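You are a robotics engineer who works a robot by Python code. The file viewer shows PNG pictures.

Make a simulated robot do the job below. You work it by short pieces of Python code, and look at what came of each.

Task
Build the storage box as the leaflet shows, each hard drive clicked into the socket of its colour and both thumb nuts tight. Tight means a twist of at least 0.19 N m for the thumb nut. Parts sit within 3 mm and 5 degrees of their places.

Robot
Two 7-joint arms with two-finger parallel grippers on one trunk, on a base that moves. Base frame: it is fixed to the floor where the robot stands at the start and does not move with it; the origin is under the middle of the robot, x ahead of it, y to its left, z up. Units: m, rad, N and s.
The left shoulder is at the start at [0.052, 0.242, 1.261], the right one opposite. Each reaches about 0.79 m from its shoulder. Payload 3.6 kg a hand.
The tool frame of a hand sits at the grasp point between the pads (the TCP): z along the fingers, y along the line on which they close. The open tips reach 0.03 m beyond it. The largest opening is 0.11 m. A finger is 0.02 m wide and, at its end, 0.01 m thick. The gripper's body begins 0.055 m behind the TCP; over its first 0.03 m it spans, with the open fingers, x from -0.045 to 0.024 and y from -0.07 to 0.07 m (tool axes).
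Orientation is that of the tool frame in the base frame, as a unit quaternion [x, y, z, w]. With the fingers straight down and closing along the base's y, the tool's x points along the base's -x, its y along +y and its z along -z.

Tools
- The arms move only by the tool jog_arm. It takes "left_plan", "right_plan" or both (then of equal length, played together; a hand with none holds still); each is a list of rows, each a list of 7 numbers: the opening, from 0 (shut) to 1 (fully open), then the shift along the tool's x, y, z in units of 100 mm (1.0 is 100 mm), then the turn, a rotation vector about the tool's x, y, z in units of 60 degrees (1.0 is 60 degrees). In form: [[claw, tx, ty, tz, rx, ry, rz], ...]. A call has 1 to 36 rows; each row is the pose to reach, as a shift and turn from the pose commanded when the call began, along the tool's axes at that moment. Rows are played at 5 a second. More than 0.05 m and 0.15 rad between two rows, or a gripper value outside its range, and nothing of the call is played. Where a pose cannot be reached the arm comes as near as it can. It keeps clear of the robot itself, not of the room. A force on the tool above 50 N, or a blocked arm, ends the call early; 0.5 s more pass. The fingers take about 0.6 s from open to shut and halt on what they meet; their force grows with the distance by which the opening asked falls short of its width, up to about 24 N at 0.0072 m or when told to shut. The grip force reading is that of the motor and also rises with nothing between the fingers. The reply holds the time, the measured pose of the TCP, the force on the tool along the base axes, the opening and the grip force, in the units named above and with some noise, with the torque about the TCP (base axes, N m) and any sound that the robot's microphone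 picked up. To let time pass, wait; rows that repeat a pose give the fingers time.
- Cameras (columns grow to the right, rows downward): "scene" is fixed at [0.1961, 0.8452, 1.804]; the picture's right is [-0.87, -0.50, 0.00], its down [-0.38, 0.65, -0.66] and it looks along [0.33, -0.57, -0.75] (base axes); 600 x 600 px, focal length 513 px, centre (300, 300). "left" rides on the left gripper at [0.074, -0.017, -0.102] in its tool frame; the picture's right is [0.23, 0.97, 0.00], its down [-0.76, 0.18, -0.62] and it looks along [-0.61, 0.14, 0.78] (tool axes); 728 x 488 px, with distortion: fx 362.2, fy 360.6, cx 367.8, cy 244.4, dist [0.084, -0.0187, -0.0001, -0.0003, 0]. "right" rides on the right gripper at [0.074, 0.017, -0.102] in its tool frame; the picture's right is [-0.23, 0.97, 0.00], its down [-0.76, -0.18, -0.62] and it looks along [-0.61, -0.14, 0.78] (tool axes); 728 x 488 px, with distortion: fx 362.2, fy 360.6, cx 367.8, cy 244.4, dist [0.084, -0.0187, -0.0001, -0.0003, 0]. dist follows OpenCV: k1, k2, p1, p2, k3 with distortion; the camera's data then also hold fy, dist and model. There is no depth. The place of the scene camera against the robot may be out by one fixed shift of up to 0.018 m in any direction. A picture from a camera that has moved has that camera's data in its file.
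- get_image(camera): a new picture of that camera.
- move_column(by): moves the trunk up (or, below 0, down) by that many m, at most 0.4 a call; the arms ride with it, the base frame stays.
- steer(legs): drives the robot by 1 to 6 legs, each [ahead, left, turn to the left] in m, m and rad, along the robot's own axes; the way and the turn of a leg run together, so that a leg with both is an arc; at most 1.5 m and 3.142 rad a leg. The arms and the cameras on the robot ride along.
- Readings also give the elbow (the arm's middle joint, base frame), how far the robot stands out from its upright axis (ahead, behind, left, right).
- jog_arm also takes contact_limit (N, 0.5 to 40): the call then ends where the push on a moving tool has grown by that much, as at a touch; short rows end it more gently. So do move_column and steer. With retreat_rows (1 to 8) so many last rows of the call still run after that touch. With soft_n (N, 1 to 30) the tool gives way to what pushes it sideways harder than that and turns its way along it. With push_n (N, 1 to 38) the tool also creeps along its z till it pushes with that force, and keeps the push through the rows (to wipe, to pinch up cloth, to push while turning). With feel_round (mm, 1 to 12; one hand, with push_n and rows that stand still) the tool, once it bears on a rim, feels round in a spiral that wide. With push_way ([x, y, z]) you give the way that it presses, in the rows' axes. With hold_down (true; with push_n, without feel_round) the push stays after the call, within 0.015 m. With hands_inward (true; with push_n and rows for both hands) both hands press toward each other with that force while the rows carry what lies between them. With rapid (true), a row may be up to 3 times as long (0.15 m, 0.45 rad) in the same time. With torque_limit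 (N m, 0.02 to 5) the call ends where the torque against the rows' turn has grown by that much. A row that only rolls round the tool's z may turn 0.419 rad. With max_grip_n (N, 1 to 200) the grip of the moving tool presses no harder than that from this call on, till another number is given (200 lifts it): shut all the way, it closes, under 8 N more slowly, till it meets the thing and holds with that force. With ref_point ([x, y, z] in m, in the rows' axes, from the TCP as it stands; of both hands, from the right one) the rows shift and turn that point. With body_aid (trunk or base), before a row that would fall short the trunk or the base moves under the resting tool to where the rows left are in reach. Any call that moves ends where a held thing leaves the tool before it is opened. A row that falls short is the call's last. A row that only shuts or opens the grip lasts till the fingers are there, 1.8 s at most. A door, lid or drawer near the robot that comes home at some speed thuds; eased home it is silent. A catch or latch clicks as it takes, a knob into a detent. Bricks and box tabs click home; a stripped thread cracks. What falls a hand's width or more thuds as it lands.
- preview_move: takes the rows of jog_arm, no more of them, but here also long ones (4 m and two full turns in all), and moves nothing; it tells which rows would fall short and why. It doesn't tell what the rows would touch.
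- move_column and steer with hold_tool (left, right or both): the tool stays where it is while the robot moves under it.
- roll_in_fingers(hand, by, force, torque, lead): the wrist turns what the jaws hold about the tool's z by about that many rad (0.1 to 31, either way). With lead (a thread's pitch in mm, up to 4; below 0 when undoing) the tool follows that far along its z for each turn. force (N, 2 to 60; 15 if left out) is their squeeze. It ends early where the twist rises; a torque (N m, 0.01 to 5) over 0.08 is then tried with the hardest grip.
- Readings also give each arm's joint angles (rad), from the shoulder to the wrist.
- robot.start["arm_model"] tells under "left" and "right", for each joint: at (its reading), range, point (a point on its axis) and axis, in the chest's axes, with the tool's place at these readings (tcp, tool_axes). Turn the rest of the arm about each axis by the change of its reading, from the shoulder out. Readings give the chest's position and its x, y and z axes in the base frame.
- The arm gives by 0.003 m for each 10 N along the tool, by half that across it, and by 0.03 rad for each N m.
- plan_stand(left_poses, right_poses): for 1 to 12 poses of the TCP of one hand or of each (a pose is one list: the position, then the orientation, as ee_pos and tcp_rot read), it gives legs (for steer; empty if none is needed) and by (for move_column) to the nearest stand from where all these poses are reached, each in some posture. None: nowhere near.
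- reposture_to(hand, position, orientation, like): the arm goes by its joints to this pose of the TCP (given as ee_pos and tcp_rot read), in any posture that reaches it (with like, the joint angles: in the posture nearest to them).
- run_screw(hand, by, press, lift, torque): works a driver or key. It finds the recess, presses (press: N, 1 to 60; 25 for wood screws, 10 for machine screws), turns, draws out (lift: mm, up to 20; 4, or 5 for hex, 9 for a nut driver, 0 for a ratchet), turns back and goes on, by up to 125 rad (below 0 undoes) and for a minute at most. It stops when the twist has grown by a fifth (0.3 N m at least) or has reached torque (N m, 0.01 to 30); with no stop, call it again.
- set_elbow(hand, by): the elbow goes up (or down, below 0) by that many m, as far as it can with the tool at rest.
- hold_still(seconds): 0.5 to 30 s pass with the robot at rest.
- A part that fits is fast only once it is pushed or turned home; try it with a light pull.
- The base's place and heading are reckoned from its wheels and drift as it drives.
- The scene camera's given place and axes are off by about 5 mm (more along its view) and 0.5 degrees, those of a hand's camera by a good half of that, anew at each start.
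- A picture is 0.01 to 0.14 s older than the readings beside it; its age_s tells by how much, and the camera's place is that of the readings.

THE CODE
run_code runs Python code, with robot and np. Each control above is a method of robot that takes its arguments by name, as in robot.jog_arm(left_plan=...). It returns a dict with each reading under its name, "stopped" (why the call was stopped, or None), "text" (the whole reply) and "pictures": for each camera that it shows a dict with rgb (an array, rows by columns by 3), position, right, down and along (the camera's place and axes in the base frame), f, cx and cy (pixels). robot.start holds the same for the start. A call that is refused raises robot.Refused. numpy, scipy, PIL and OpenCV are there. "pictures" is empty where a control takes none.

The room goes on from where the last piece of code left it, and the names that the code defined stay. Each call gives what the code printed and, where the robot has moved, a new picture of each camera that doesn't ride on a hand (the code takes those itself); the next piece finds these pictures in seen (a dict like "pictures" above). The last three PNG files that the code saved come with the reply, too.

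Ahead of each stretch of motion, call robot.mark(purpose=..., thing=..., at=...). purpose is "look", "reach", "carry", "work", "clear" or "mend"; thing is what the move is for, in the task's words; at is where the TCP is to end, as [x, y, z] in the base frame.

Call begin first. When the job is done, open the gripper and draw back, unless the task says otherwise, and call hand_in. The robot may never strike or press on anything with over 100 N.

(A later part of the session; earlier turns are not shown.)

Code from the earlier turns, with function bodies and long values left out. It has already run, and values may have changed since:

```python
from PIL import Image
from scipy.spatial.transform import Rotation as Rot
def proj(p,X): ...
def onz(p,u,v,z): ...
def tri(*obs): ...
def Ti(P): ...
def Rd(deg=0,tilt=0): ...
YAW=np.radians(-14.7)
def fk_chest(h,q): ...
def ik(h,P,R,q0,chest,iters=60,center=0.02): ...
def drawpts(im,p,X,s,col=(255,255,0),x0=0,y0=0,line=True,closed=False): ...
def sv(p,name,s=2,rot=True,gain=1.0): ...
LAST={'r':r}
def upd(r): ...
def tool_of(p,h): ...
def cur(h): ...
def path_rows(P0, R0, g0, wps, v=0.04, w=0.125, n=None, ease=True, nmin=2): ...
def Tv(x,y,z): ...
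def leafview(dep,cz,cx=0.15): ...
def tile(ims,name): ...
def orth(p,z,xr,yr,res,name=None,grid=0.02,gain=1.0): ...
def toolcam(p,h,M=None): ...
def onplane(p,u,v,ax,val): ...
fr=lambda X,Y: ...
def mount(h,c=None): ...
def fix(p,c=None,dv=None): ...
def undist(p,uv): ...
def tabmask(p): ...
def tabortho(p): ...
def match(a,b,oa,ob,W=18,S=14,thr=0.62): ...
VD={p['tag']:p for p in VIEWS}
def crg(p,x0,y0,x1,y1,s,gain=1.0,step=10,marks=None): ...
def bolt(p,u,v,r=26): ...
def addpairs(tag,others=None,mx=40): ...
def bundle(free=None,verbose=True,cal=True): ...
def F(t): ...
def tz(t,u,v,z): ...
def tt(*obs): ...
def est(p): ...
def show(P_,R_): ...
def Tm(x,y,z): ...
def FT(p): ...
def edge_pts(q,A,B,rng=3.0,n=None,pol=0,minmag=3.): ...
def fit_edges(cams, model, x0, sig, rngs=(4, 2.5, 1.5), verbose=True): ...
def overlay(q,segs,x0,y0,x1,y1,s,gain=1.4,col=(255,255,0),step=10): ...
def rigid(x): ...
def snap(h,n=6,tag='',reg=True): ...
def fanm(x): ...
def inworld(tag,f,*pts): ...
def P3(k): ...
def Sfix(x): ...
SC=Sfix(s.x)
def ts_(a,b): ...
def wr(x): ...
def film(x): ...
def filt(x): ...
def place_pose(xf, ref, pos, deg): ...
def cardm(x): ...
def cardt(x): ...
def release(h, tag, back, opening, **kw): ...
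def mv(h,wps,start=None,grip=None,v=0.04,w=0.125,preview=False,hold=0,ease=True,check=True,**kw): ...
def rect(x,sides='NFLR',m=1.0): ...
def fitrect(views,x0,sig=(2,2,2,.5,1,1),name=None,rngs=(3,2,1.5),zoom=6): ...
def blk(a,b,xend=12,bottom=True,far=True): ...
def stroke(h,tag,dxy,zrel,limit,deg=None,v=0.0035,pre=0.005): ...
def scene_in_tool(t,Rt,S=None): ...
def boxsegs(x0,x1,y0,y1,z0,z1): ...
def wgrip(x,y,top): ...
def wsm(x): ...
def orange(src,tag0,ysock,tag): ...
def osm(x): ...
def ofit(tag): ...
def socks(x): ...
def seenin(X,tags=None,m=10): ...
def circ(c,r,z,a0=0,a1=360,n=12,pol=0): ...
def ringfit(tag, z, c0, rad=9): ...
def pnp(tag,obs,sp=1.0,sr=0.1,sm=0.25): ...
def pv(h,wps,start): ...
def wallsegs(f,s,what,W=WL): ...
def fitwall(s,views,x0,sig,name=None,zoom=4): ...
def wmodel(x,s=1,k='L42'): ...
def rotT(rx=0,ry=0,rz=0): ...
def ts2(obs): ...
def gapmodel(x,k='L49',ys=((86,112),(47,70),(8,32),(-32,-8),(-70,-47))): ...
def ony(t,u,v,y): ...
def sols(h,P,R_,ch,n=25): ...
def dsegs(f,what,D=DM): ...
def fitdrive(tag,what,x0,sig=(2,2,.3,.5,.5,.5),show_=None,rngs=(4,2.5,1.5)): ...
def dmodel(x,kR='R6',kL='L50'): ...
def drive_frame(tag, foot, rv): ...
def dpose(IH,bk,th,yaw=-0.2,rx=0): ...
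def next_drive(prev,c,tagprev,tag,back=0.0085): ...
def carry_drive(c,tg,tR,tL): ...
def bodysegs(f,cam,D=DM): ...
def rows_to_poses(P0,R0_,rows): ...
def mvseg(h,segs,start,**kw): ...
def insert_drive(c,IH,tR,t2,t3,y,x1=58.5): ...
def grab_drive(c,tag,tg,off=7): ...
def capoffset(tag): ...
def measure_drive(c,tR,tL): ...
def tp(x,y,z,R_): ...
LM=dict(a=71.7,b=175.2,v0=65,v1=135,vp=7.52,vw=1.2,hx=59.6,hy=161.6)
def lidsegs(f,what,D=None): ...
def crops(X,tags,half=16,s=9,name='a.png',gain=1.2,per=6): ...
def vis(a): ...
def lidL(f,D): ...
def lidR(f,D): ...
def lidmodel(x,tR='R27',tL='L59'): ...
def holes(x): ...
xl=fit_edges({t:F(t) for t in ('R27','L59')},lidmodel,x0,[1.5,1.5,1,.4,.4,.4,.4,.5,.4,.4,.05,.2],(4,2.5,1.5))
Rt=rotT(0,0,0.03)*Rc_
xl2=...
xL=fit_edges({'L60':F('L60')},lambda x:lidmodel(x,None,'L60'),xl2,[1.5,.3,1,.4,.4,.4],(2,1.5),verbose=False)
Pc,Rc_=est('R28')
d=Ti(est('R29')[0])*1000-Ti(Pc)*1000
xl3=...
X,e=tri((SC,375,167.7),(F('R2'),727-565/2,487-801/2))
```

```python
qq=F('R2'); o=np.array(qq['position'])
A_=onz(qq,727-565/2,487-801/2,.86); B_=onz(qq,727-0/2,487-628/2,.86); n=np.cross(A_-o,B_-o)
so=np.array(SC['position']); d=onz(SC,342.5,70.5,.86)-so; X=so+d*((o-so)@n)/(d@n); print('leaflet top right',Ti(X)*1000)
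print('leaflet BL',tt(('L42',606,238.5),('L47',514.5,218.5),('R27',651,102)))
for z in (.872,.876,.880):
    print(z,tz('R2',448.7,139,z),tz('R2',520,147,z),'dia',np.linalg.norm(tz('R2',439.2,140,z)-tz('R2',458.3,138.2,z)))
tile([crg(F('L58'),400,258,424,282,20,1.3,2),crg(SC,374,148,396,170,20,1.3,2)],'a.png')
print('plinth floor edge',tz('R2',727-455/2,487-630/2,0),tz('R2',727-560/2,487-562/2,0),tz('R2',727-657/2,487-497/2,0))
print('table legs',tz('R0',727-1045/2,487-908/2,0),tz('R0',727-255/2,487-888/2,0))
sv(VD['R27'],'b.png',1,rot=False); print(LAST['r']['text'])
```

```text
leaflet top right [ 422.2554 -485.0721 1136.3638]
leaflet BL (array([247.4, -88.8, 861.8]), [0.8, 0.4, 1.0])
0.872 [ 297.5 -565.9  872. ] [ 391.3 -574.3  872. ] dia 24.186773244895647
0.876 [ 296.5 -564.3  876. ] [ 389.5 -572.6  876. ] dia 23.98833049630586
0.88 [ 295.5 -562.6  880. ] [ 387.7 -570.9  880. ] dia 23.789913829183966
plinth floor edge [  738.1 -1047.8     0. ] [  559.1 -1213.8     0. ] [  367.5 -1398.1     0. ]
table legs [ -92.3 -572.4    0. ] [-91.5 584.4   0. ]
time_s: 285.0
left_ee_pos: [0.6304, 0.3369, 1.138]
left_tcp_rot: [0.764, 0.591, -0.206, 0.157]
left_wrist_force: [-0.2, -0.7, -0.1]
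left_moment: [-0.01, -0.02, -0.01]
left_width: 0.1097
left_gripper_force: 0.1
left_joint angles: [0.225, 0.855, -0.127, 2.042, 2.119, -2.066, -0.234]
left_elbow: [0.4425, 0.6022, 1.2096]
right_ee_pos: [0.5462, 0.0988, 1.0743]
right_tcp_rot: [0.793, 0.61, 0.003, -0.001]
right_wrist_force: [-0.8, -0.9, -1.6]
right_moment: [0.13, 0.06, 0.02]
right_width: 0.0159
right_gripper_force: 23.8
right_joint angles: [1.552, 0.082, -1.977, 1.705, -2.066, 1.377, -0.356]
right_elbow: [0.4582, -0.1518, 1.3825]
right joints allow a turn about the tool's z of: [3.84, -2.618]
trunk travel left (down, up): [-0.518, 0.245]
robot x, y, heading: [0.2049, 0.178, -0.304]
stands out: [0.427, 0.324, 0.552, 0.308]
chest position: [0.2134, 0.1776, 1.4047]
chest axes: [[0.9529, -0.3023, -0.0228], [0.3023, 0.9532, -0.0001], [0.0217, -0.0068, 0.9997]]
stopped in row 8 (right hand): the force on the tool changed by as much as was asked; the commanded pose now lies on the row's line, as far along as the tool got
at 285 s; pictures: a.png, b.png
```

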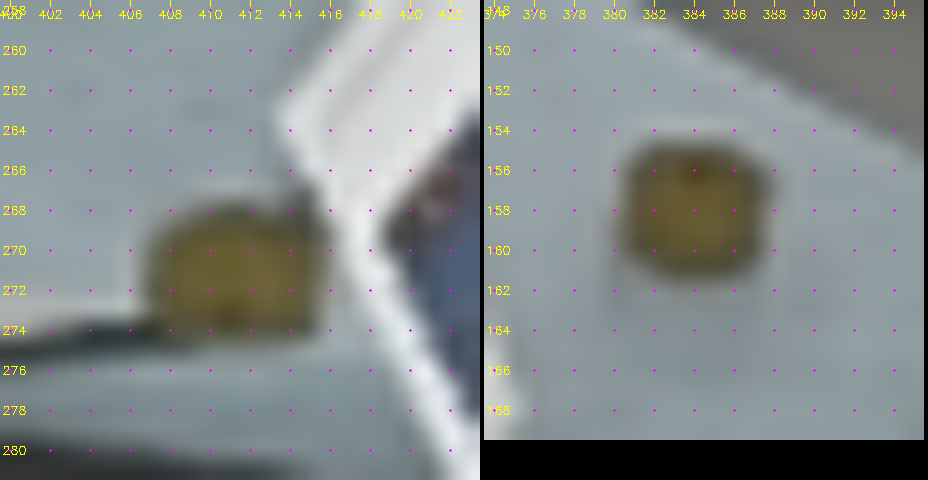

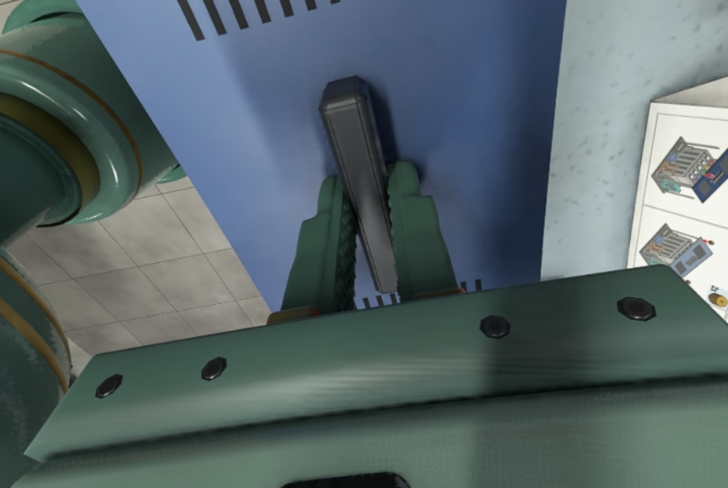

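```python
def chest_at(bx,by,hd,z,ahead,pitch):
    a=YAW+np.radians(hd); Rz=Rot.from_euler('z',a); p=Tm(bx,by,z)+Rz.apply([ahead/1000,0,0])
    return p,(Rz*Rot.from_euler('y',np.radians(pitch))).as_matrix()
q0=np.array(LAST['r']['right_joint angles'])
for nm,X,chs in [('nut1',(297.5,-566,893),chest_at(-325,-280,56,1405,8,-1.3)),('BR',(71.8,-161,1075),chest_at(-325,-280,56,1405,8,-1.3)),('nut2',(391,-574,893),chest_at(-325,-280,56,1250,32,5)),('FL',(-47.7,163,1075),chest_at(-325,-280,56,1250,32,5))]:
    for deg in (0,-90,-180,90):
        q,e,m=ik('right',Tm(*X),Rd(deg),np.r_[q0[:6],0],chs,iters=120)
        pts=fk_chest('right',q)[2]; el=Ti(chs[0]+chs[1]@pts[3])*1000
        print(nm,deg,q.round(2),round(e,4),m.min().round(2),'elbow',el.round(0))
```

```text
nut1 0 [-0.64  1.27 -0.29  1.06 -1.48  0.75 -3.  ] 0.0191 0.0 elbow [ 116. -587. 1308.]
nut1 -90 [ 0.3   1.42 -1.65  1.06 -0.72  0.5  -1.73] 0.0 0.91 elbow [ 155. -545. 1334.]
nut1 -180 [ 0.3   1.42 -1.66  1.06 -0.72  0.5  -0.16] 0.0 0.91 elbow [ 155. -545. 1334.]
nut1 90 [-0.67  1.26 -0.25  1.07 -1.51  0.75 -3.  ] 0.4853 0.0 elbow [ 114. -589. 1308.]
BR 0 [ 1.41  1.07 -1.93  2.2  -2.34  1.46 -1.38] 0.0 0.32 elbow [ 202. -396. 1371.]
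BR -90 [ 1.41  1.07 -1.93  2.2  -2.34  1.46  0.19] 0.0 0.32 elbow [ 202. -397. 1371.]
BR -180 [ 1.34  1.08 -1.85  2.2  -2.37  1.5   1.73] 0.0001 0.32 elbow [ 201. -401. 1362.]
BR 90 [ 1.68  0.99 -2.26  2.2  -2.22  1.26 -2.82] 0.0 0.18 elbow [ 204. -373. 1412.]
nut2 0 [ 1.59  1.75 -2.22  1.03 -1.45  1.15 -3.  ] 0.1021 0.0 elbow [ 143. -575. 1233.]
nut2 -90 [ 1.06  1.71 -1.88  1.02 -1.21  1.05 -1.81] 0.0 0.69 elbow [ 154. -562. 1249.]
nut2 -180 [ 1.03  1.7  -1.85  1.02 -1.19  1.04 -0.24] 0.0 0.72 elbow [ 155. -561. 1250.]
nut2 90 [ 1.73  1.78 -2.29  1.04 -1.55  1.19 -3.  ] 0.5698 0.0 elbow [ 138. -581. 1226.]
FL 0 [ 1.86  0.01 -1.86  1.13 -1.77  1.69 -1.61] 0.0 0.41 elbow [  56. -104. 1303.]
FL -90 [ 1.84  0.02 -1.82  1.13 -1.82  1.72 -0.05] 0.0 0.42 elbow [  58. -104. 1298.]
FL -180 [ 1.78  0.03 -1.72  1.13 -1.96  1.8   1.5 ] 0.0 0.43 elbow [  62. -104. 1283.]
FL 90 [ 1.93 -0.01 -1.97  1.13 -1.62  1.59 -3.  ] 0.0513 0.0 elbow [  49. -104. 1320.]
at 285 s; pictures: none, as the robot has not moved
```

```python
robot.mark(purpose='clear',thing='lid',at=[float(v) for v in Tm(13,2.6,1150)])
st=release('right','R29',0.0,0.3)
r=mv('right',[(Tm(12.8,2.6,1150),st[1],0.34)],start=st)
p=snap('left',tag='L62'); addpairs('L62'); p=snap('right',tag='R30'); addpairs('R30'); bundle(free=['R30','L62'],cal=False,verbose=False); print(show(*est('R30')))
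xl4=fit_edges({'L62':F('L62')},lambda x:lidmodel(x,None,'L62'),xl3,[1,.3,1,.4,.4,.4],(2,1.5),verbose=False); print(xl4.round(2),holes(xl4))
bx,by,hd=LAST['r']['robot x, y, heading']; tgt=Tm(-325,-280,0)[:2]; th=YAW+np.radians(56)-hd
d=Rot.from_euler('z',-hd-th/2).apply([tgt[0]-bx,tgt[1]-by,0])*(th/2)/np.sin(th/2); print(d,th,tgt)
robot.mark(purpose='reach',thing='thumb nut',at=[float(v) for v in Tm(297.5,-566,893)])
r=upd(robot.steer(legs=[[float(d[0]),float(d[1]),float(th)]])); print(r['text'])
print(Ti(np.r_[r['robot x, y, heading'][:2],0])*1000,np.degrees(r['robot x, y, heading'][2]-YAW))
```

```text
t=285.6 right T=[  13.5561    2.3158 1074.    ] ypr=[-90.3   0.    0.3] F=[-0.5, -0.6, -0.1] M=[0.0, 0.01, 0.02] w=0.0328 gf=0.0 q=[1.555, 0.079, -1.981, 1.709, -2.073, 1.381, -0.347] stopped=None
   >> right joints allow a turn about the tool's z of: [3.84, -2.618]
t=287.0 right T=[  12.5491    3.3956 1150.6   ] ypr=[-90.3   0.    0.3] F=[0.3, 0.6, 0.4] M=[0.0, -0.04, 0.03] w=0.0368 gf=0.1 q=[1.705, 0.112, -1.888, 1.792, -1.965, 1.485, -0.389] stopped=None
   >> right joints allow a turn about the tool's z of: [3.84, -2.618]
(array([  11.8,    3. , 1151.1]), array([-90.23,  -0.03,   0.33]))
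[  12.46    1.52 1042.27    0.03    0.06   -0.15] (array([ -46.91,  163.53, 1042.41]), array([  71.82, -160.49, 1042.12]))
[-0.1172 -0.2598  0.    ] 1.0248209810736582 [ 0.1466 -0.0884]
time_s: 290.1
left_ee_pos: [0.2324, 0.3658, 1.1384]
left_tcp_rot: [0.375, 0.89, -0.103, 0.238]
left_wrist_force: [0.7, -0.1, 0.1]
left_moment: [-0.02, 0.0, 0.01]
left_width: 0.1097
left_gripper_force: 0.0
left_joint angles: [0.225, 0.855, -0.127, 2.042, 2.117, -2.066, -0.234]
left_elbow: [-0.0916, 0.3426, 1.2077]
right_ee_pos: [0.3911, 0.1703, 1.1484]
right_tcp_rot: [0.391, 0.921, 0.003, 0.001]
right_wrist_force: [0.8, 0.9, 0.2]
right_moment: [0.02, 0.0, -0.01]
right_width: 0.0368
right_gripper_force: 0.0
right_joint angles: [1.703, 0.112, -1.89, 1.794, -1.967, 1.484, -0.387]
right_elbow: [0.5678, -0.0439, 1.4304]
trunk travel left (down, up): [-0.518, 0.245]
robot x, y, heading: [0.1439, -0.0789, 0.718]
stands out: [0.427, 0.326, 0.553, 0.311]
chest position: [0.154, -0.0739, 1.4053]
chest axes: [[0.7517, 0.6591, -0.0231], [-0.6593, 0.7519, -0.0005], [0.017, 0.0156, 0.9997]]
[-329.9993 -271.5277    0.    ] 55.83836969039311
at 290 s; pictures: scene
```

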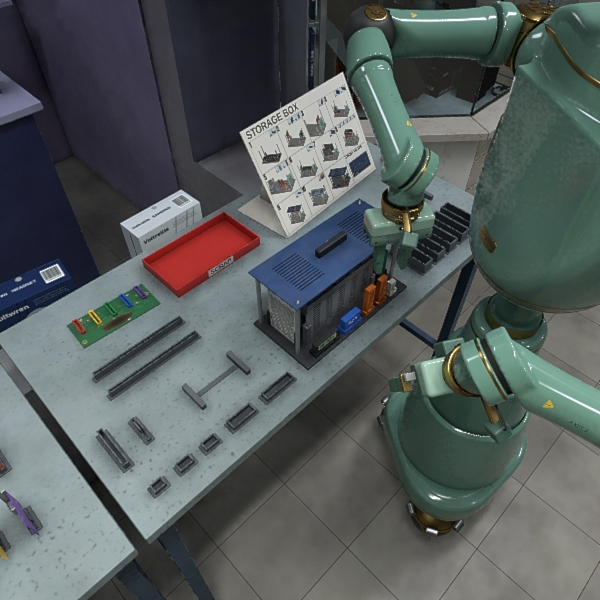

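```python
p=snap('right',tag='R31'); p['sig']=10; print(addpairs('R31')); p=snap('left',tag='L63'); p['sig']=10; print(addpairs('L63'))
bundle(free=['R31','L63'],cal=False); print(show(*est('R31')),show(*est('L63')))
sv(VD['R31'],'a.png',2,rot=True,gain=1.2); sv(VD['L63'],'b.png',2,rot=True,gain=1.2)
```

```text
{'R6': 3}
{'L1': 40, 'L1b': 40, 'R1': 8, 'L4': 7, 'L0': 14, 'L6': 20, 'L7': 16, 'L8': 8, 'L9': 12, 'L10': 18, 'L11': 15, 'L12': 5, 'L15': 16, 'L16': 11, 'L21': 8, 'L24': 15, 'L25': 11, 'L28': 23, 'L29g': 10, 'L31': 20, 'L32g': 16, 'L34': 13, 'L40': 40, 'L41': 33, 'L41g': 31, 'L45': 40, 'L46': 17, 'L46g': 21, 'R6': 40, 'R7': 40, 'R8': 36, 'R9': 31, 'R11': 40, 'R12': 12, 'R13': 10, 'R15': 35, 'R16': 7, 'R17': 6, 'R19': 23, 'R23': 11, 'L60': 3, 'L62': 3}
  R31 [-1.82 -2.35 -0.44 -0.14  0.1   0.17] sd [3.47 3.8  5.49 0.68 0.61 0.53]
  L63 [-2.22 -3.74 -0.38 -0.08 -0.05  0.23] sd [0.13 0.16 0.18 0.01 0.01 0.01]
{('L25', 'L63'): 1.18, 'dv': 0.25}
(array([-153.83,   27.74, 1149.69]), array([-31.17,  -0.16,   0.28])) (array([-359.12,  176.22, 1138.51]), array([-30.68, -30.18,  -0.21]))
at 290 s; pictures: a.png, b.png
```

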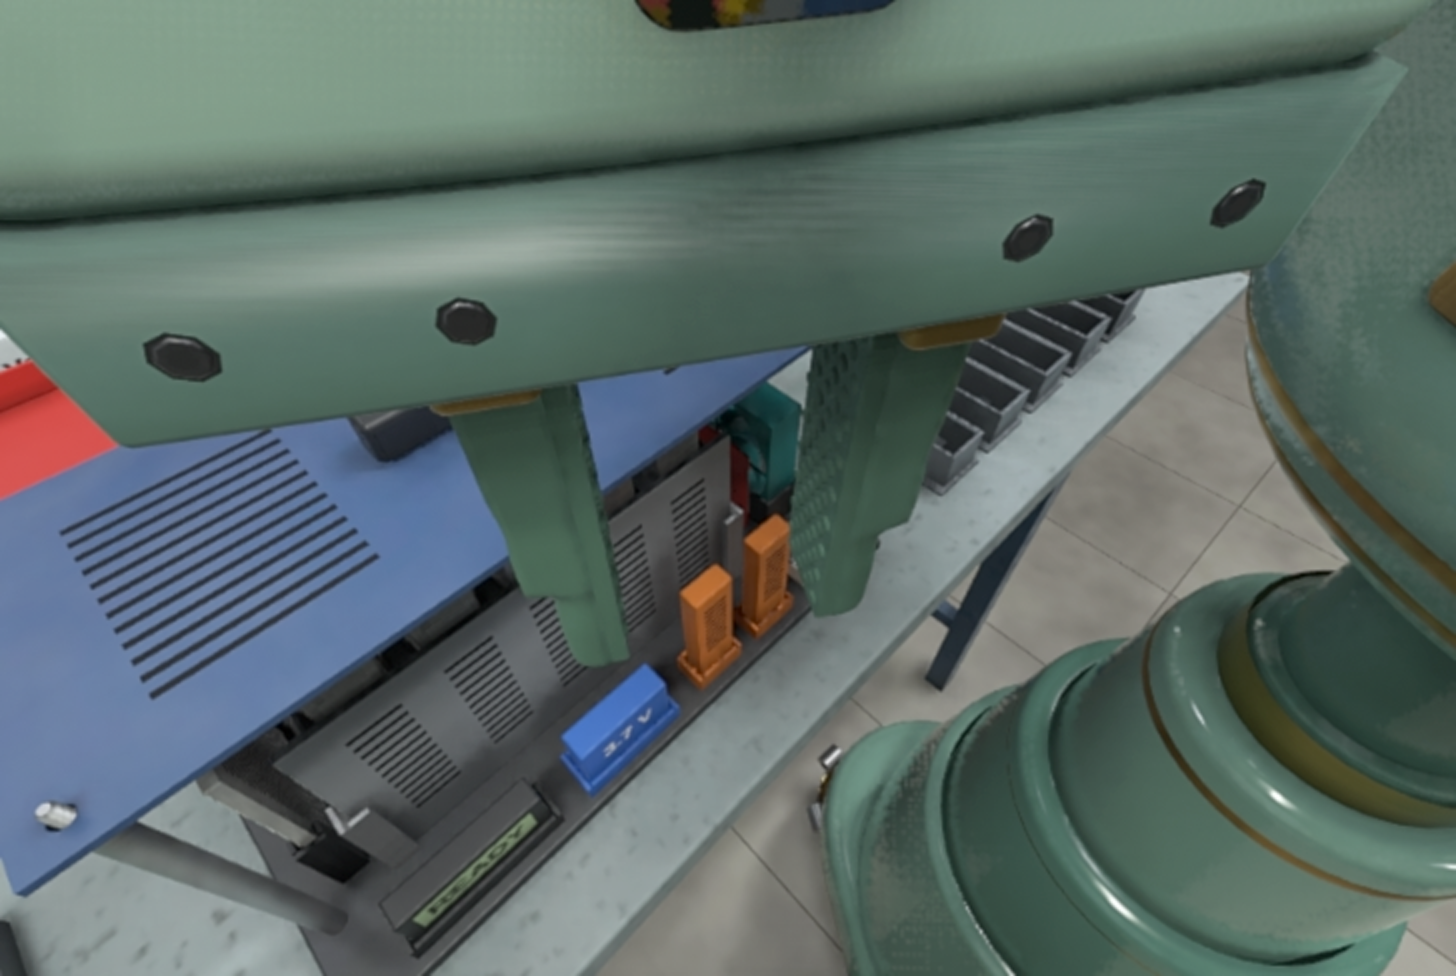

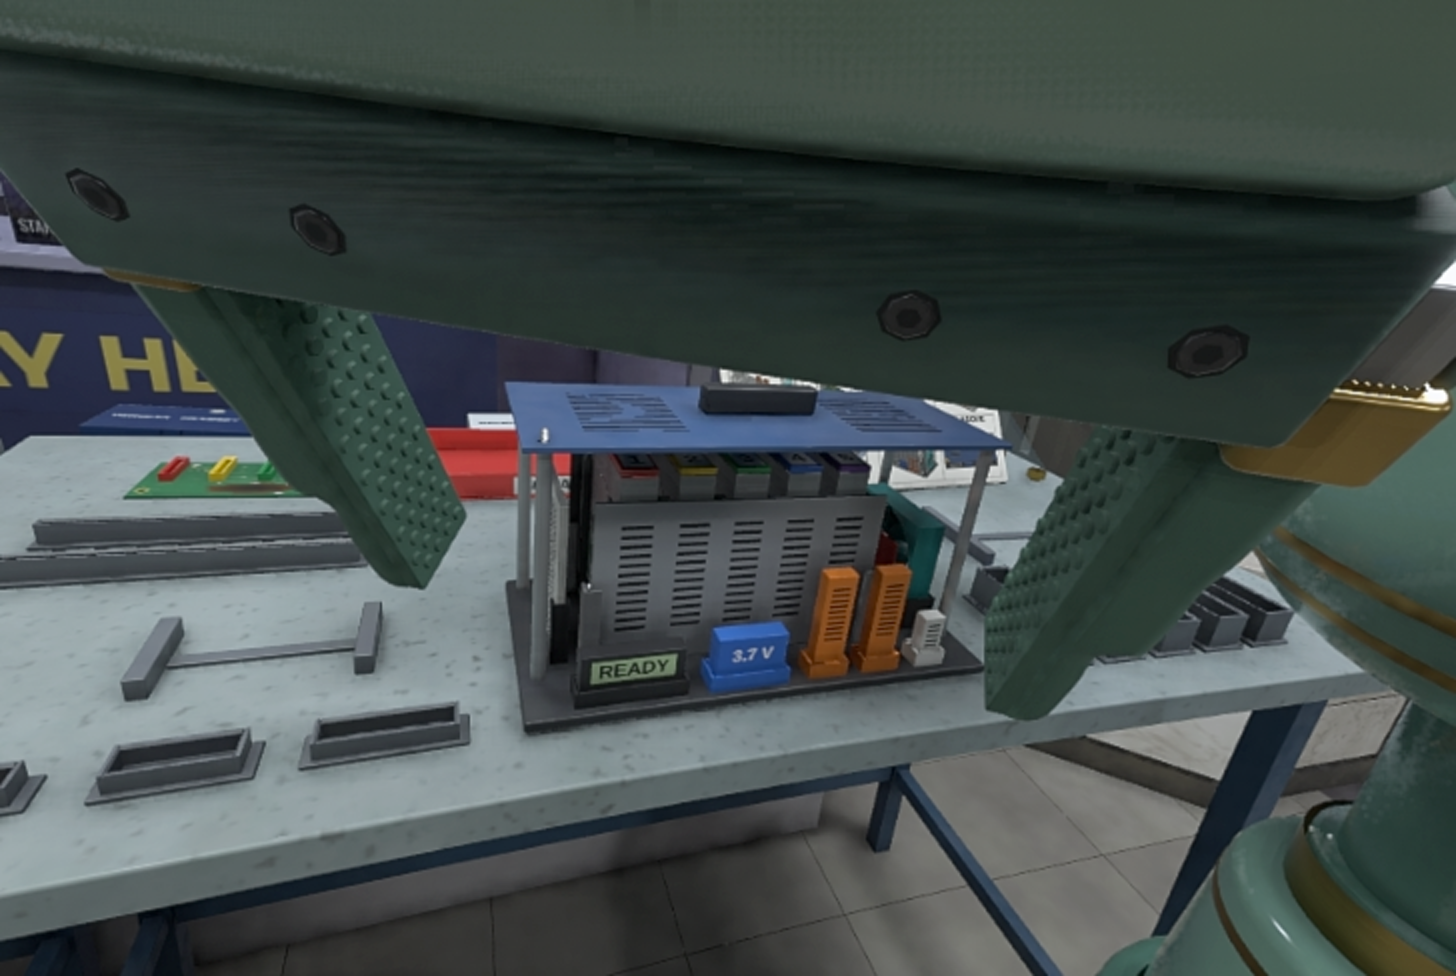

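```python
if 'tool_of_raw' not in globals(): tool_of_raw=tool_of
dvo=VD['L63']['dv']-np.mean([VD[t]['dv'] for t in ('L58','L59','L60','L61','L62')],0); print(dvo*np.r_[[1000]*3,[57.3]*3])
ODO=dict(c=VD['L63']['tool'][0].copy(),t=np.r_[dvo[:2],0],R=Rot.from_euler('z',dvo[5]))
def tool_of(p,h):
    P,R_=tool_of_raw(p,h); return ODO['c']+ODO['t']+ODO['R'].apply(P-ODO['c']),ODO['R']*R_
if 'path_rows_raw' not in globals(): path_rows_raw=path_rows
def path_rows(*a,**k):
    rows=path_rows_raw(*a,**k); prev=np.zeros(3)
    for r_ in rows:
        v=np.array(r_[4:7])*np.radians(60); n=np.linalg.norm(v)
        if n>1e-6:
            c=[v*(1+2*np.pi*j/n) for j in (-1,0,1)]; v=min(c,key=lambda u:np.linalg.norm(u-prev))
        prev=v; r_[4:7]=[float(z) for z in v/np.radians(60)]
    return rows
st=cur('right'); print(show(*st))
wpN=[(Tm(50,-85,1150),Rd(-105),0.34),(Tm(185,-330,1140),Rd(-185),0.34),(Tm(245,-555,1060),Rd(-255),0.34),(Tm(296,-567,945),Rd(-270),0.34)]
rows=path_rows(*st,0.34,wpN,0.04,0.14); print(len(rows),np.round(rows[-1],2))
mv('right',wpN+[(Tm(297.5,-566,893),Rd(-270),0.34)],start=st,w=0.146,v=0.048,preview=True)
```

```text
[-2.1221 -3.9016  0.4281 -0.1428 -0.0673  0.1459]
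(array([-153.35,   26.69, 1150.14]), array([-31.2 ,  -0.13,   0.45]))
33 [ 0.34 -6.91 -2.77  2.05 -0.   -0.02  3.98]
36 every row is in reach
at 290 s; pictures: scene
```

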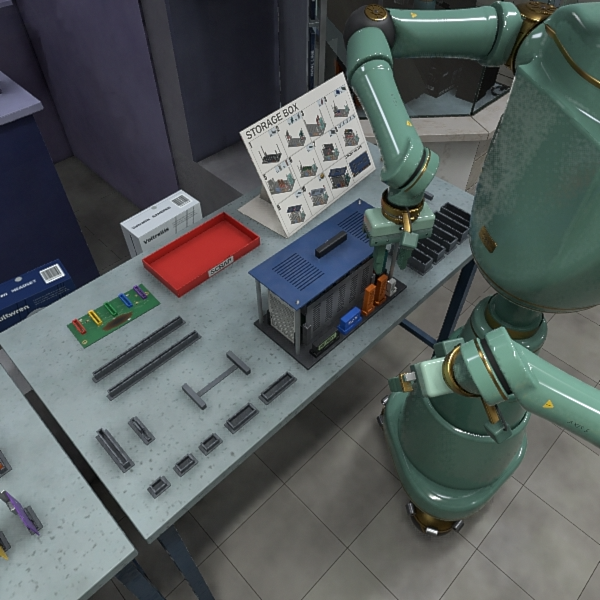

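```python
LF=[np.array(v,float) for v in [(247.4,-88.8,862),(281,-505,862),(422,-485,1136)]]
def dleaf(Pt):
    o=LF[1]; u=LF[0]-o; v=LF[2]-o; d=Pt-o
    a=np.clip(d@u/(u@u),0,1); b=np.clip(d@v/(v@v),0,1); return np.linalg.norm(d-np.outer(a,u)-np.outer(b,v),axis=1)
GP=[(x,y,z) for x in (-24,24) for y in (-60,0,60) for z in (-56,-90)]+[(-45,y,z) for y in (-22,22) for z in (-56,-100)]+[(x,y,z) for x in (58,88) for y in (0,32) for z in (-85,-120)]+[(x,y,30) for x in (-10,10) for y in (-30,30)]+[(50*np.cos(a),50*np.sin(a),z) for a in np.arange(0,6.28,.5) for z in (-110,-150,-190,-230)]
GP=np.array(GP)/1000
def clear(st,wps,**k):
    rows=path_rows(*st,0.34,wps,**k); out=[]
    for P,R_,g in rows_to_poses(*st,rows): out.append(round(dleaf(np.array([Ti(x) for x in P+R_.apply(GP)])*1000).min()))
    return out
print(clear(st,wpN+[(Tm(297.5,-566,893),Rd(-270),0.34)],w=0.14))
assert min(clear(st,wpN,w=0.14))>25
r=mv('right',wpN,start=st,w=0.14)
p=snap('right',tag='R32'); p['sig']=2; print(addpairs('R32')); bundle(free=['R32'],cal=False); print(show(*est('R32')))
sv(p,'a.png',2,rot=False,gain=1.2)
```

```text
[457, 430, 404, 380, 356, 334, 314, 296, 279, 263, 250, 239, 228, 215, 202, 191, 182, 175, 170, 164, 160, 155, 147, 138, 130, 121, 112, 106, 94, 74, 53, 43, 28, 23]
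t=297.6 right T=[ 294.0762 -563.7279  941.4   ] ypr=[89.9  0.1  0.1] F=[-0.4, 0.5, -0.4] M=[-0.02, -0.01, -0.02] w=0.0368 gf=0.0 q=[2.377, 2.236, -2.564, 1.26, -2.32, 1.358, 1.503] stopped=None
   >> right joints allow a turn about the tool's z of: [1.745, -4.363]
{'R2': 16}
  R32 [-0.64  2.02 -1.55  0.01 -0.03  0.24] sd [0.28 0.3  0.33 0.15 0.13 0.08]
{'dv': 0.98}
(array([ 294.33, -565.4 ,  942.56]), array([90.25, -0.16, -0.13]))
at 298 s; pictures: scene, a.png
```

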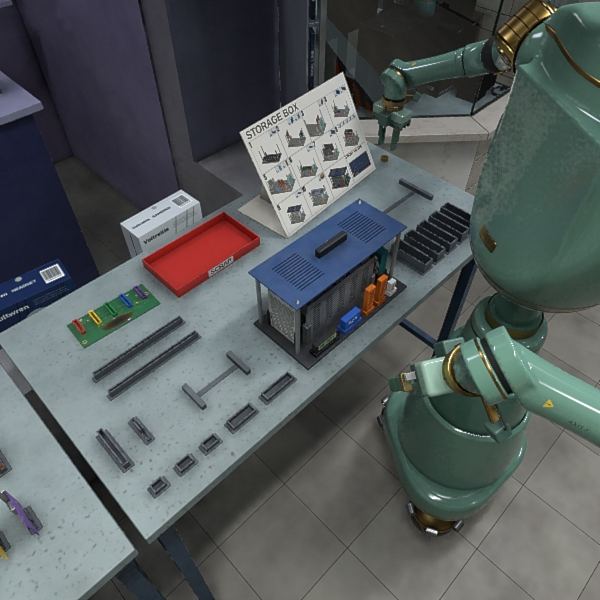

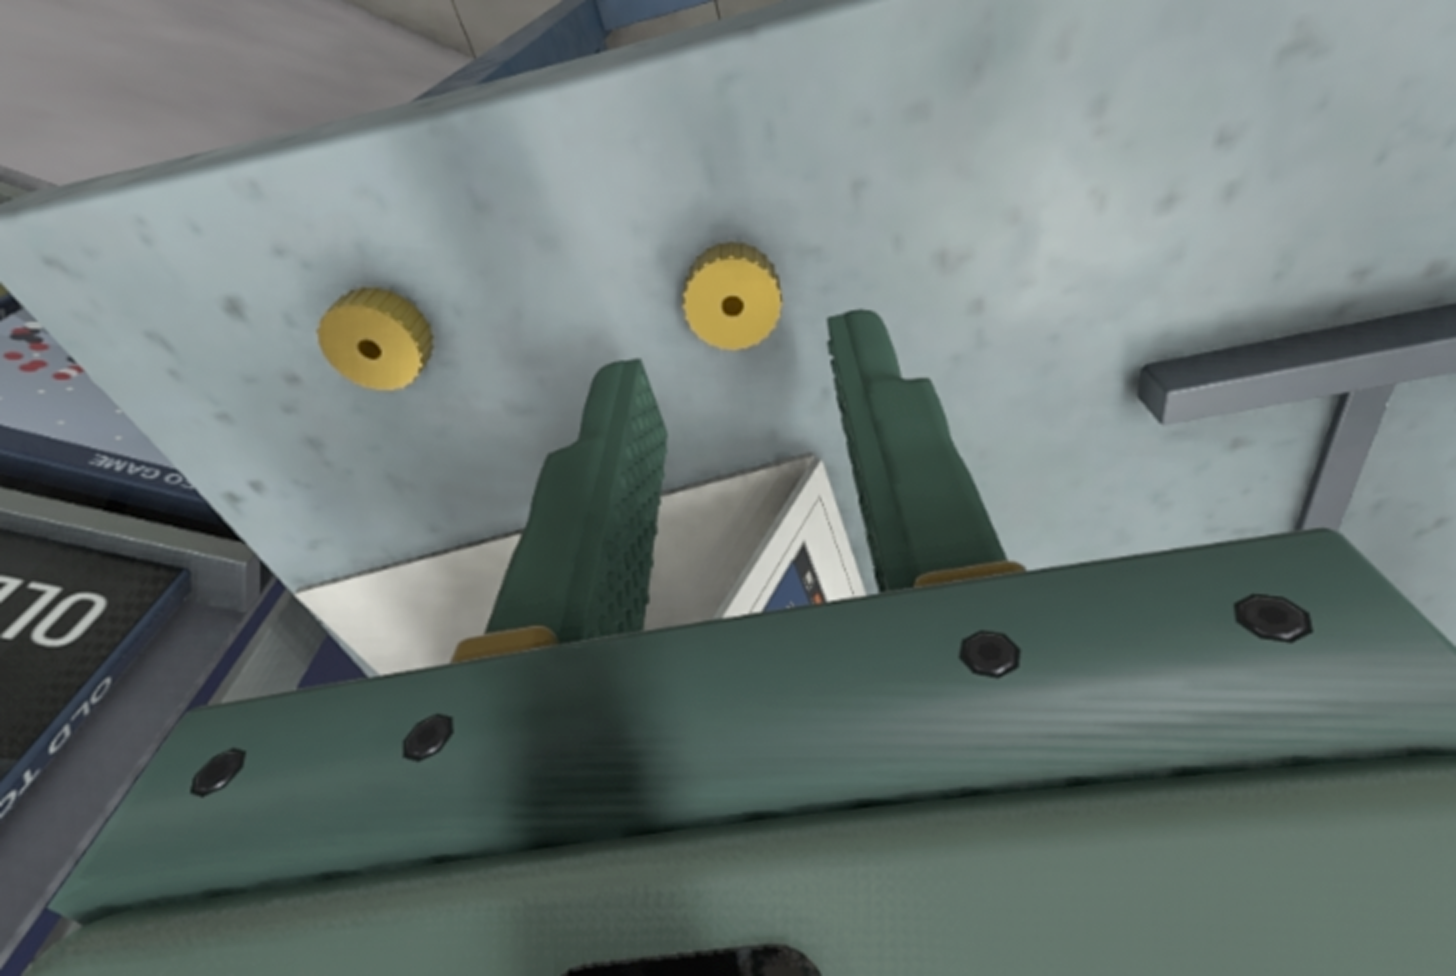

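```python
def holecentre(tag,u,v,r=9):
    im=VD[tag]['rgb'].astype(float); u0,v0=int(round(u)),int(round(v)); c=im[v0-r:v0+r+1,u0-r:u0+r+1,0]
    hi=np.median(np.r_[c[0],c[-1],c[:,0],c[:,-1]]); lo=c.min(); w=np.clip((hi*0.9-c)/(hi*0.9-lo)*1.6,0,1)
    yy,xx=np.mgrid[-r:r+1,-r:r+1]; return (u0+(w*xx).sum()/w.sum(),v0+(w*yy).sum()/w.sum())
h1=holecentre('R32',366,152.7); h2=holecentre('R32',185,174.5); g1=holecentre('R2',448.7,139,4); g2=holecentre('R2',520,147,4); print(h1,h2,g1,g2)
print(tt(('R32',*h1),('R2',*g1)),tt(('R32',*h2),('R2',*g2)))
def ringsegs(c,r,z,a0=0,a1=360,n=12):
    A=np.radians(np.linspace(a0,a1,n+1)); return [Tm(c[0]+r*np.cos(a),c[1]+r*np.sin(a),z) for a in A]
ims=[]
for (h_,x0) in ((h1,335),(h2,152)):
    c=crg(F('R32'),x0,115+(20 if x0<200 else 0),x0+70,185+(20 if x0<200 else 0),10,1.2)
    N=tz('R32',*h_,.872); print(N)
    for z in (872,860): drawpts(c,F('R32'),np.array(ringsegs(N,12,z,n=48)),10,(255,0,0),x0,115+(20 if x0<200 else 0))
    ims.append(c)
tile(ims,'a.png')
```

```text
(np.float64(365.78649294332575), np.float64(152.60739595671637)) (np.float64(184.16299888101454), np.float64(174.17195076464006)) (np.float64(448.8996400492564), np.float64(139.12561965204762)) (np.float64(520.1169064748201), np.float64(147.0773381294964))
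(array([ 297. , -564.8,  874.9]), [0.1, 0.1]) (array([ 390.4, -573.3,  874.5]), [0.0, 0.0])
[ 297.1 -563.6  872. ]
[ 391.9 -572.3  872. ]
at 298 s; pictures: a.png
```

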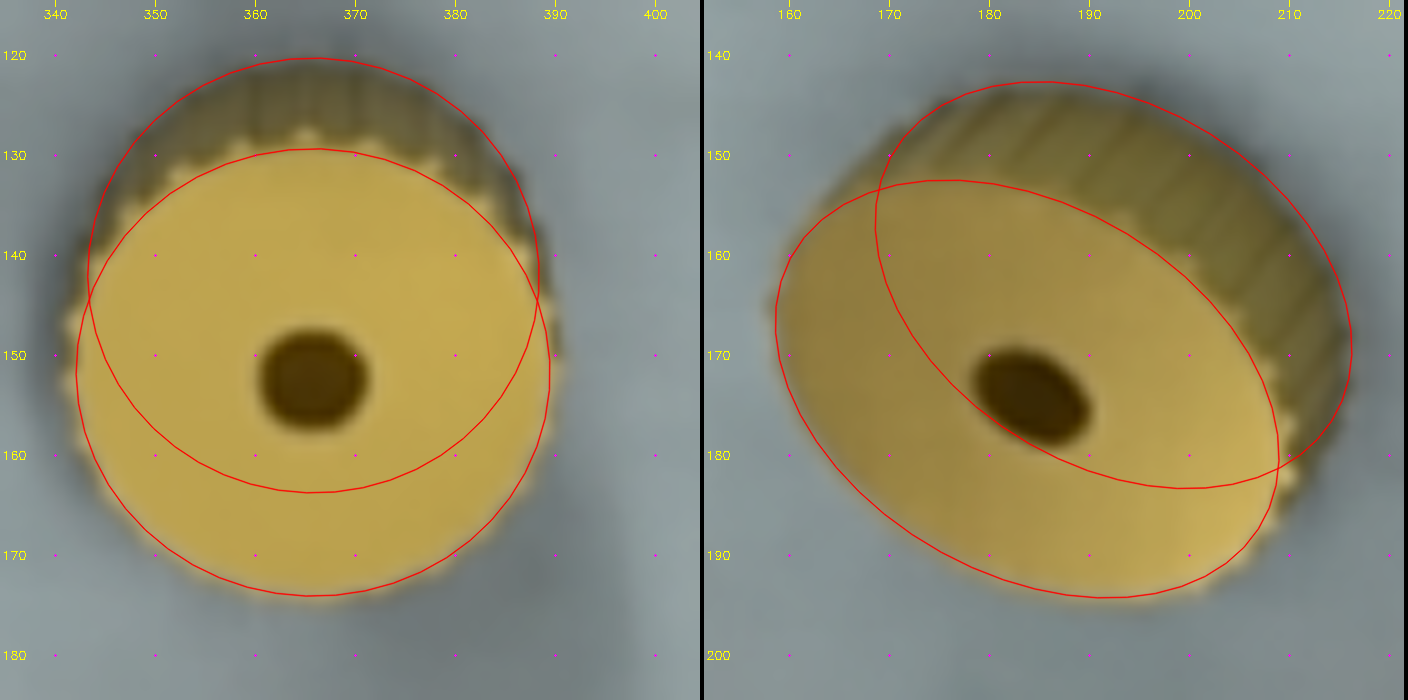

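```python
Rn=Rd(-270)
r=mv('right',[(Tm(297,-564.8,918),Rn,0.34),(Tm(297,-564.8,895),Rn,0.34)],start=est('R32'),v=0.012,contact_limit=5)
assert not r['stopped']
p=snap('right',tag='R33'); p['sig']=2; print(addpairs('R33')); bundle(free=['R33'],cal=False); print(show(*est('R33')))
uv=proj(F('R33'),np.array([Tm(297,-564.8,874.7),Tm(390.4,-573.3,874.7)])); k1=holecentre('R33',*uv[0],11); k2=holecentre('R33',*uv[1],11); print(uv,k1,k2)
print(tt(('R32',*h1),('R2',*g1),('R33',*k1)),tt(('R32',*h2),('R33',*k2)),tz('R33',*k1,.8747))
sv(p,'a.png',2,rot=False,gain=1.2)
```

```text
t=299.9 right T=[ 298.811  -562.0722  895.3   ] ypr=[89.9 -0.1  0.1] F=[0.2, 0.6, 0.1] M=[-0.01, 0.01, -0.01] w=0.0368 gf=0.0 q=[2.669, 2.365, -2.571, 1.052, -2.555, 1.412, 1.321] stopped=None
   >> right joints allow a turn about the tool's z of: [1.745, -4.189]
{'R2': 8, 'R32': 34}
  R33 [ 0.55  0.57 -1.29 -0.01  0.05  0.22] sd [0.1  0.1  0.09 0.09 0.06 0.04]
{'dv': 0.72}
(array([ 298.79, -563.13,  895.96]), array([90.32, -0.14, -0.06]))
[[374.7603 196.0594]
 [145.4207 221.7444]] (np.float64(375.097612982959), np.float64(195.94195788777424)) (np.float64(145.75114342326773), np.float64(221.67187104271264))
(array([ 296.9, -564.9,  874.8]), [0.1, 0.2, 0.0]) (array([ 389.7, -573.7,  875.3]), [0.0, 0.0]) [ 296.9 -564.8  874.7]
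at 300 s; pictures: scene, a.png
```

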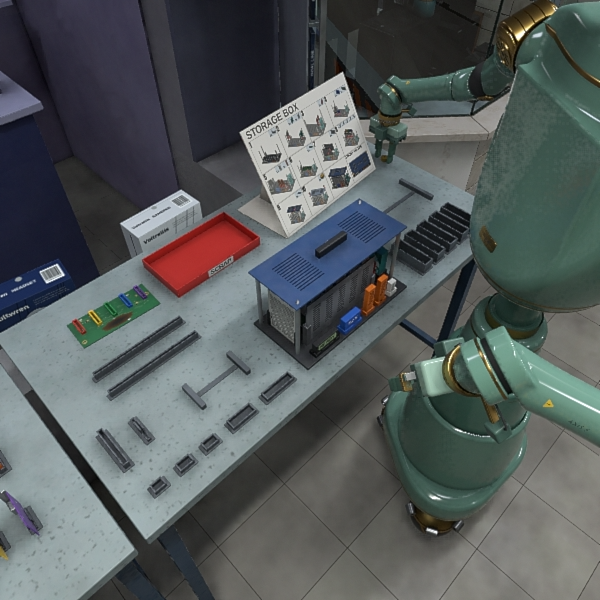

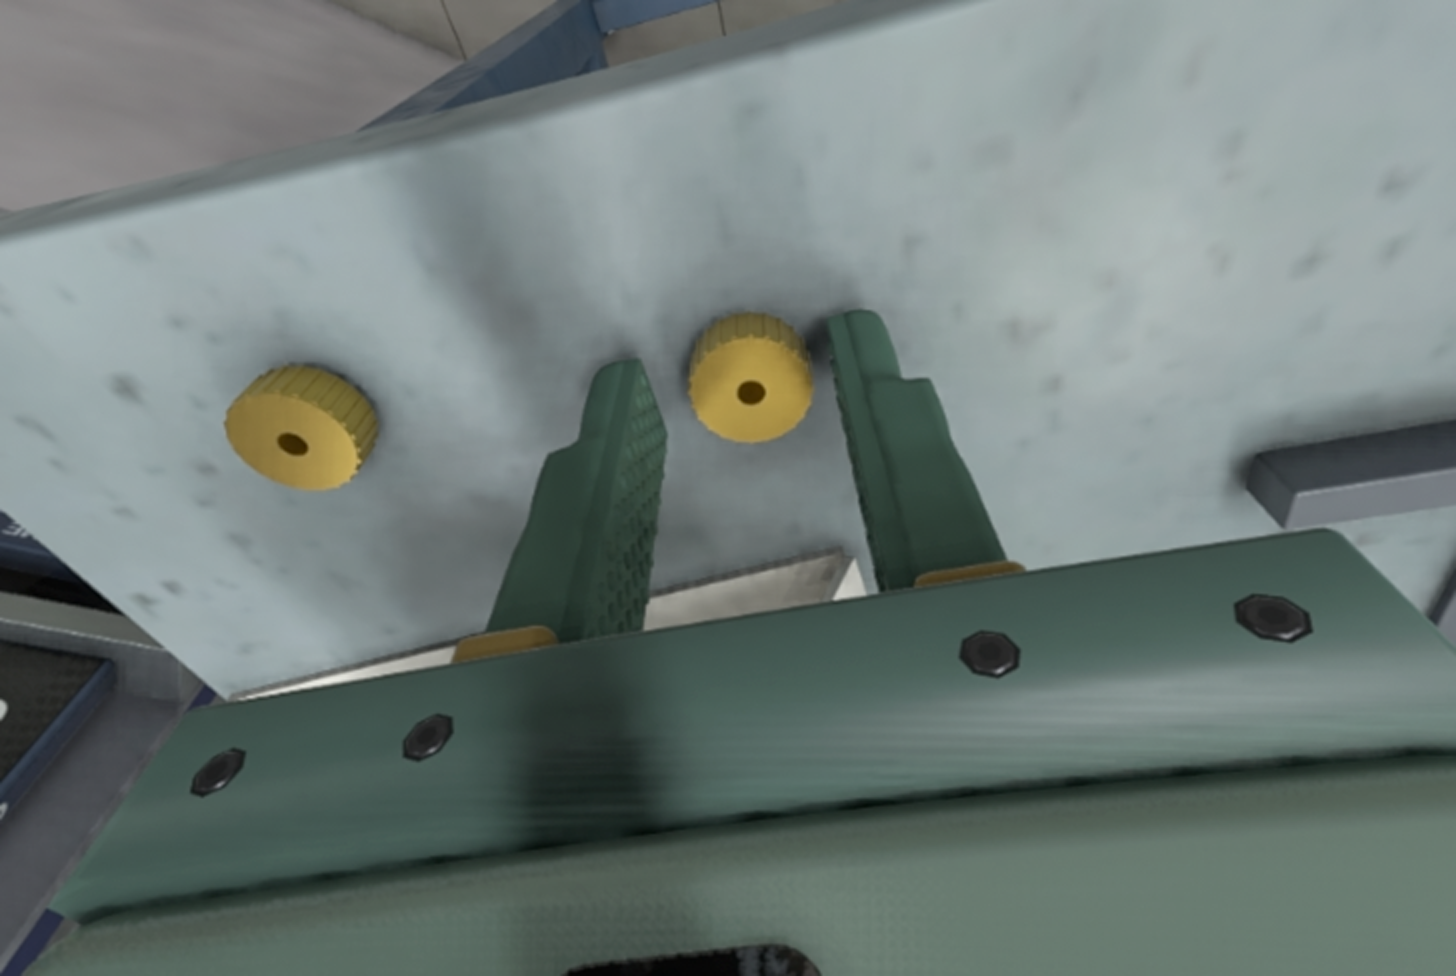

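```python
Pc,Rc_=est('R33')
r=mv('right',[(Tm(296.9,-564.9,894.8),Rc_,0.29)],start=(Pc,Rc_),grip=0.0)
p=snap('right',tag='R33g'); p['sig']=2; addpairs('R33g'); bundle(free=['R33g'],cal=False); print(show(*est('R33g')))
def nut_in_hand(tag,ztool):
    q=FT(tag); uv=proj(q,np.array([[0,0,ztool/1000]]))[0]; k=holecentre(tag,*uv,13); k=holecentre(tag,*k,11)
    return (onz(q,*k,ztool/1000)*1000).round(2),k
zt1=Ti(est('R33g')[0])[2]*1000-874.9; print(zt1,nut_in_hand('R33g',zt1))
tile([crg(F('R33g'),290,130,450,260,7,1.2)],'a.png')
```

```text
t=301.1 right T=[ 294.7724 -565.1994  894.    ] ypr=[89.6  0.2  0.5] F=[-1.3, 0.1, -0.5] M=[0.0, -0.02, -0.01] w=0.0238 gf=24.3 q=[2.662, 2.367, -2.569, 1.054, -2.555, 1.412, 1.326] stopped=None
   >> right joints allow a turn about the tool's z of: [1.745, -4.189]
  R33g [ 0.28  1.14 -1.03  0.02 -0.04  0.24] sd [0.07 0.07 0.06 0.06 0.04 0.03]
{'dv': 0.78}
(array([ 296.33, -565.69,  894.89]), array([90.  ,  0.06,  0.17]))
19.986314726323258 (array([-0.46, -0.18, 19.99]), (np.float64(371.09041252347185), np.float64(203.31938144063804)))
at 301 s; pictures: scene, a.png
```

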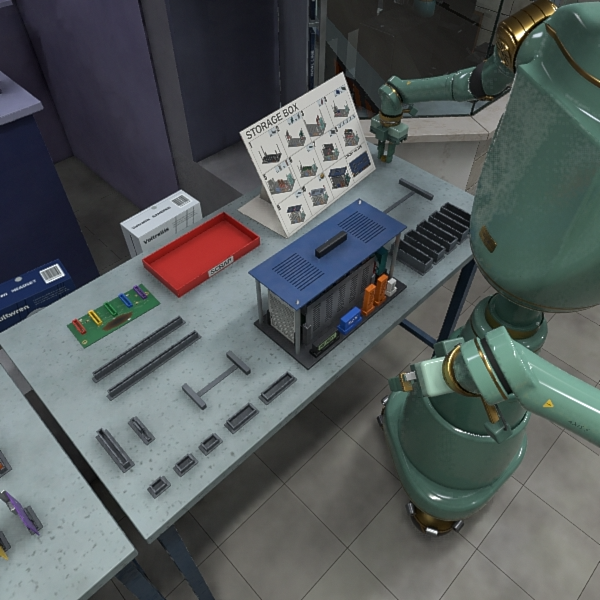

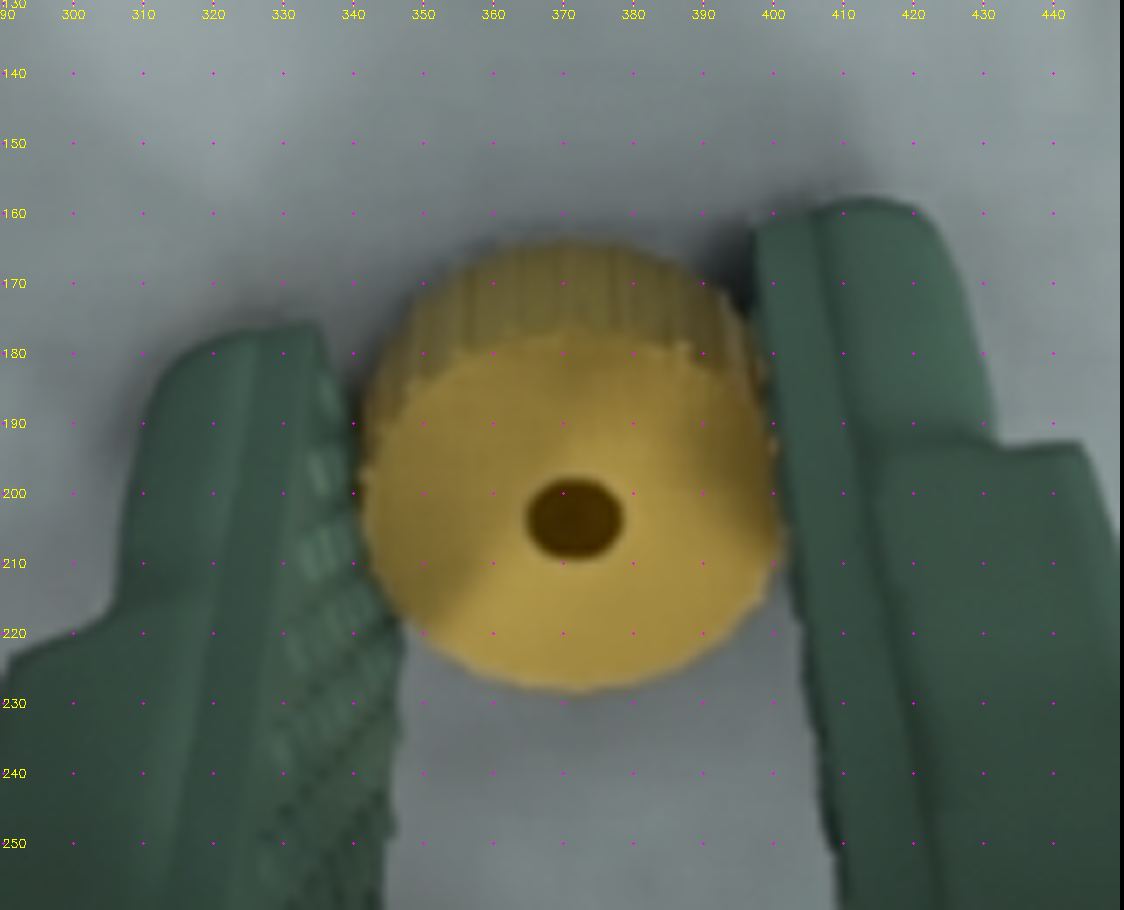

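```python
st=est('R33g')
wp=[(Tm(294,-568,945),Rd(-270),0),(Tm(245,-555,1060),Rd(-245),0),(Tm(185,-330,1140),Rd(-140),0),(Tm(80,-175,1135),Rd(-40),0),(Tm(71.8,-160.9,1120),Rd(-25),0)]
print(clear(st,wp,w=0.143)); mv('right',wp,start=st,w=0.143,preview=True)
robot.mark(purpose='carry',thing='thumb nut',at=[float(v) for v in Tm(71.8,-160.9,1085)])
r=mv('right',wp,start=st,w=0.143)
p=snap('right',tag='R34'); p['sig']=2; print(addpairs('R34')); bundle(free=['R34'],cal=False); print(show(*est('R34')))
print(nut_in_hand('R34',zt1))
sv(p,'a.png',2,rot=False,gain=1.2)
```

```text
[30, 48, 57, 78, 97, 104, 110, 117, 126, 135, 141, 142, 145, 147, 148, 150, 154, 160, 167, 171, 176, 182, 189, 198, 206, 212, 219, 226, 232, 238, 243, 244, 245]
33 every row is in reach
t=308.2 right T=[  73.6111 -158.8191 1118.6   ] ypr=[-25.5   0.3  -0.1] F=[0.1, 0.1, -0.9] M=[-0.01, 0.02, 0.01] w=0.0238 gf=24.5 q=[1.618, 1.127, -1.965, 2.274, -2.248, 1.52, -0.984] stopped=None
   >> right joints allow a turn about the tool's z of: [4.189, -2.094]
{'L1': 16, 'L1b': 14, 'R1': 40, 'L2': 35, 'L0': 6, 'L8': 40, 'L15': 5, 'L18': 4, 'L29': 6, 'L32': 16, 'L33': 7, 'L42': 40, 'L43': 40, 'L44': 36, 'L47': 40, 'L48': 40, 'L49': 40, 'R2': 16, 'R3': 3, 'R5': 4, 'L50': 40, 'L51': 40, 'L52': 40, 'L53': 40, 'L54': 40, 'R14': 5, 'R14g': 7, 'L55': 40, 'L56': 40, 'L57': 40, 'L58': 40, 'R27': 40, 'L59': 40, 'R28': 40, 'L60': 40, 'R29': 39, 'L61': 40, 'L62': 40, 'R30': 40, 'L63': 5, 'R32': 14, 'R33': 7, 'R33g': 7}
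  R34 [ 0.51  2.32 -0.29  0.02  0.28  0.07] sd [0.13 0.11 0.08 0.02 0.02 0.01]
{'dv': 1.02}
(array([  74.1 , -161.18, 1119.47]), array([-25.38,   0.45,  -0.31]))
(array([-0.63,  0.01, 19.99]), (np.float64(371.63886634698144), np.float64(203.57302348456903)))
at 308 s; pictures: scene, a.png
```

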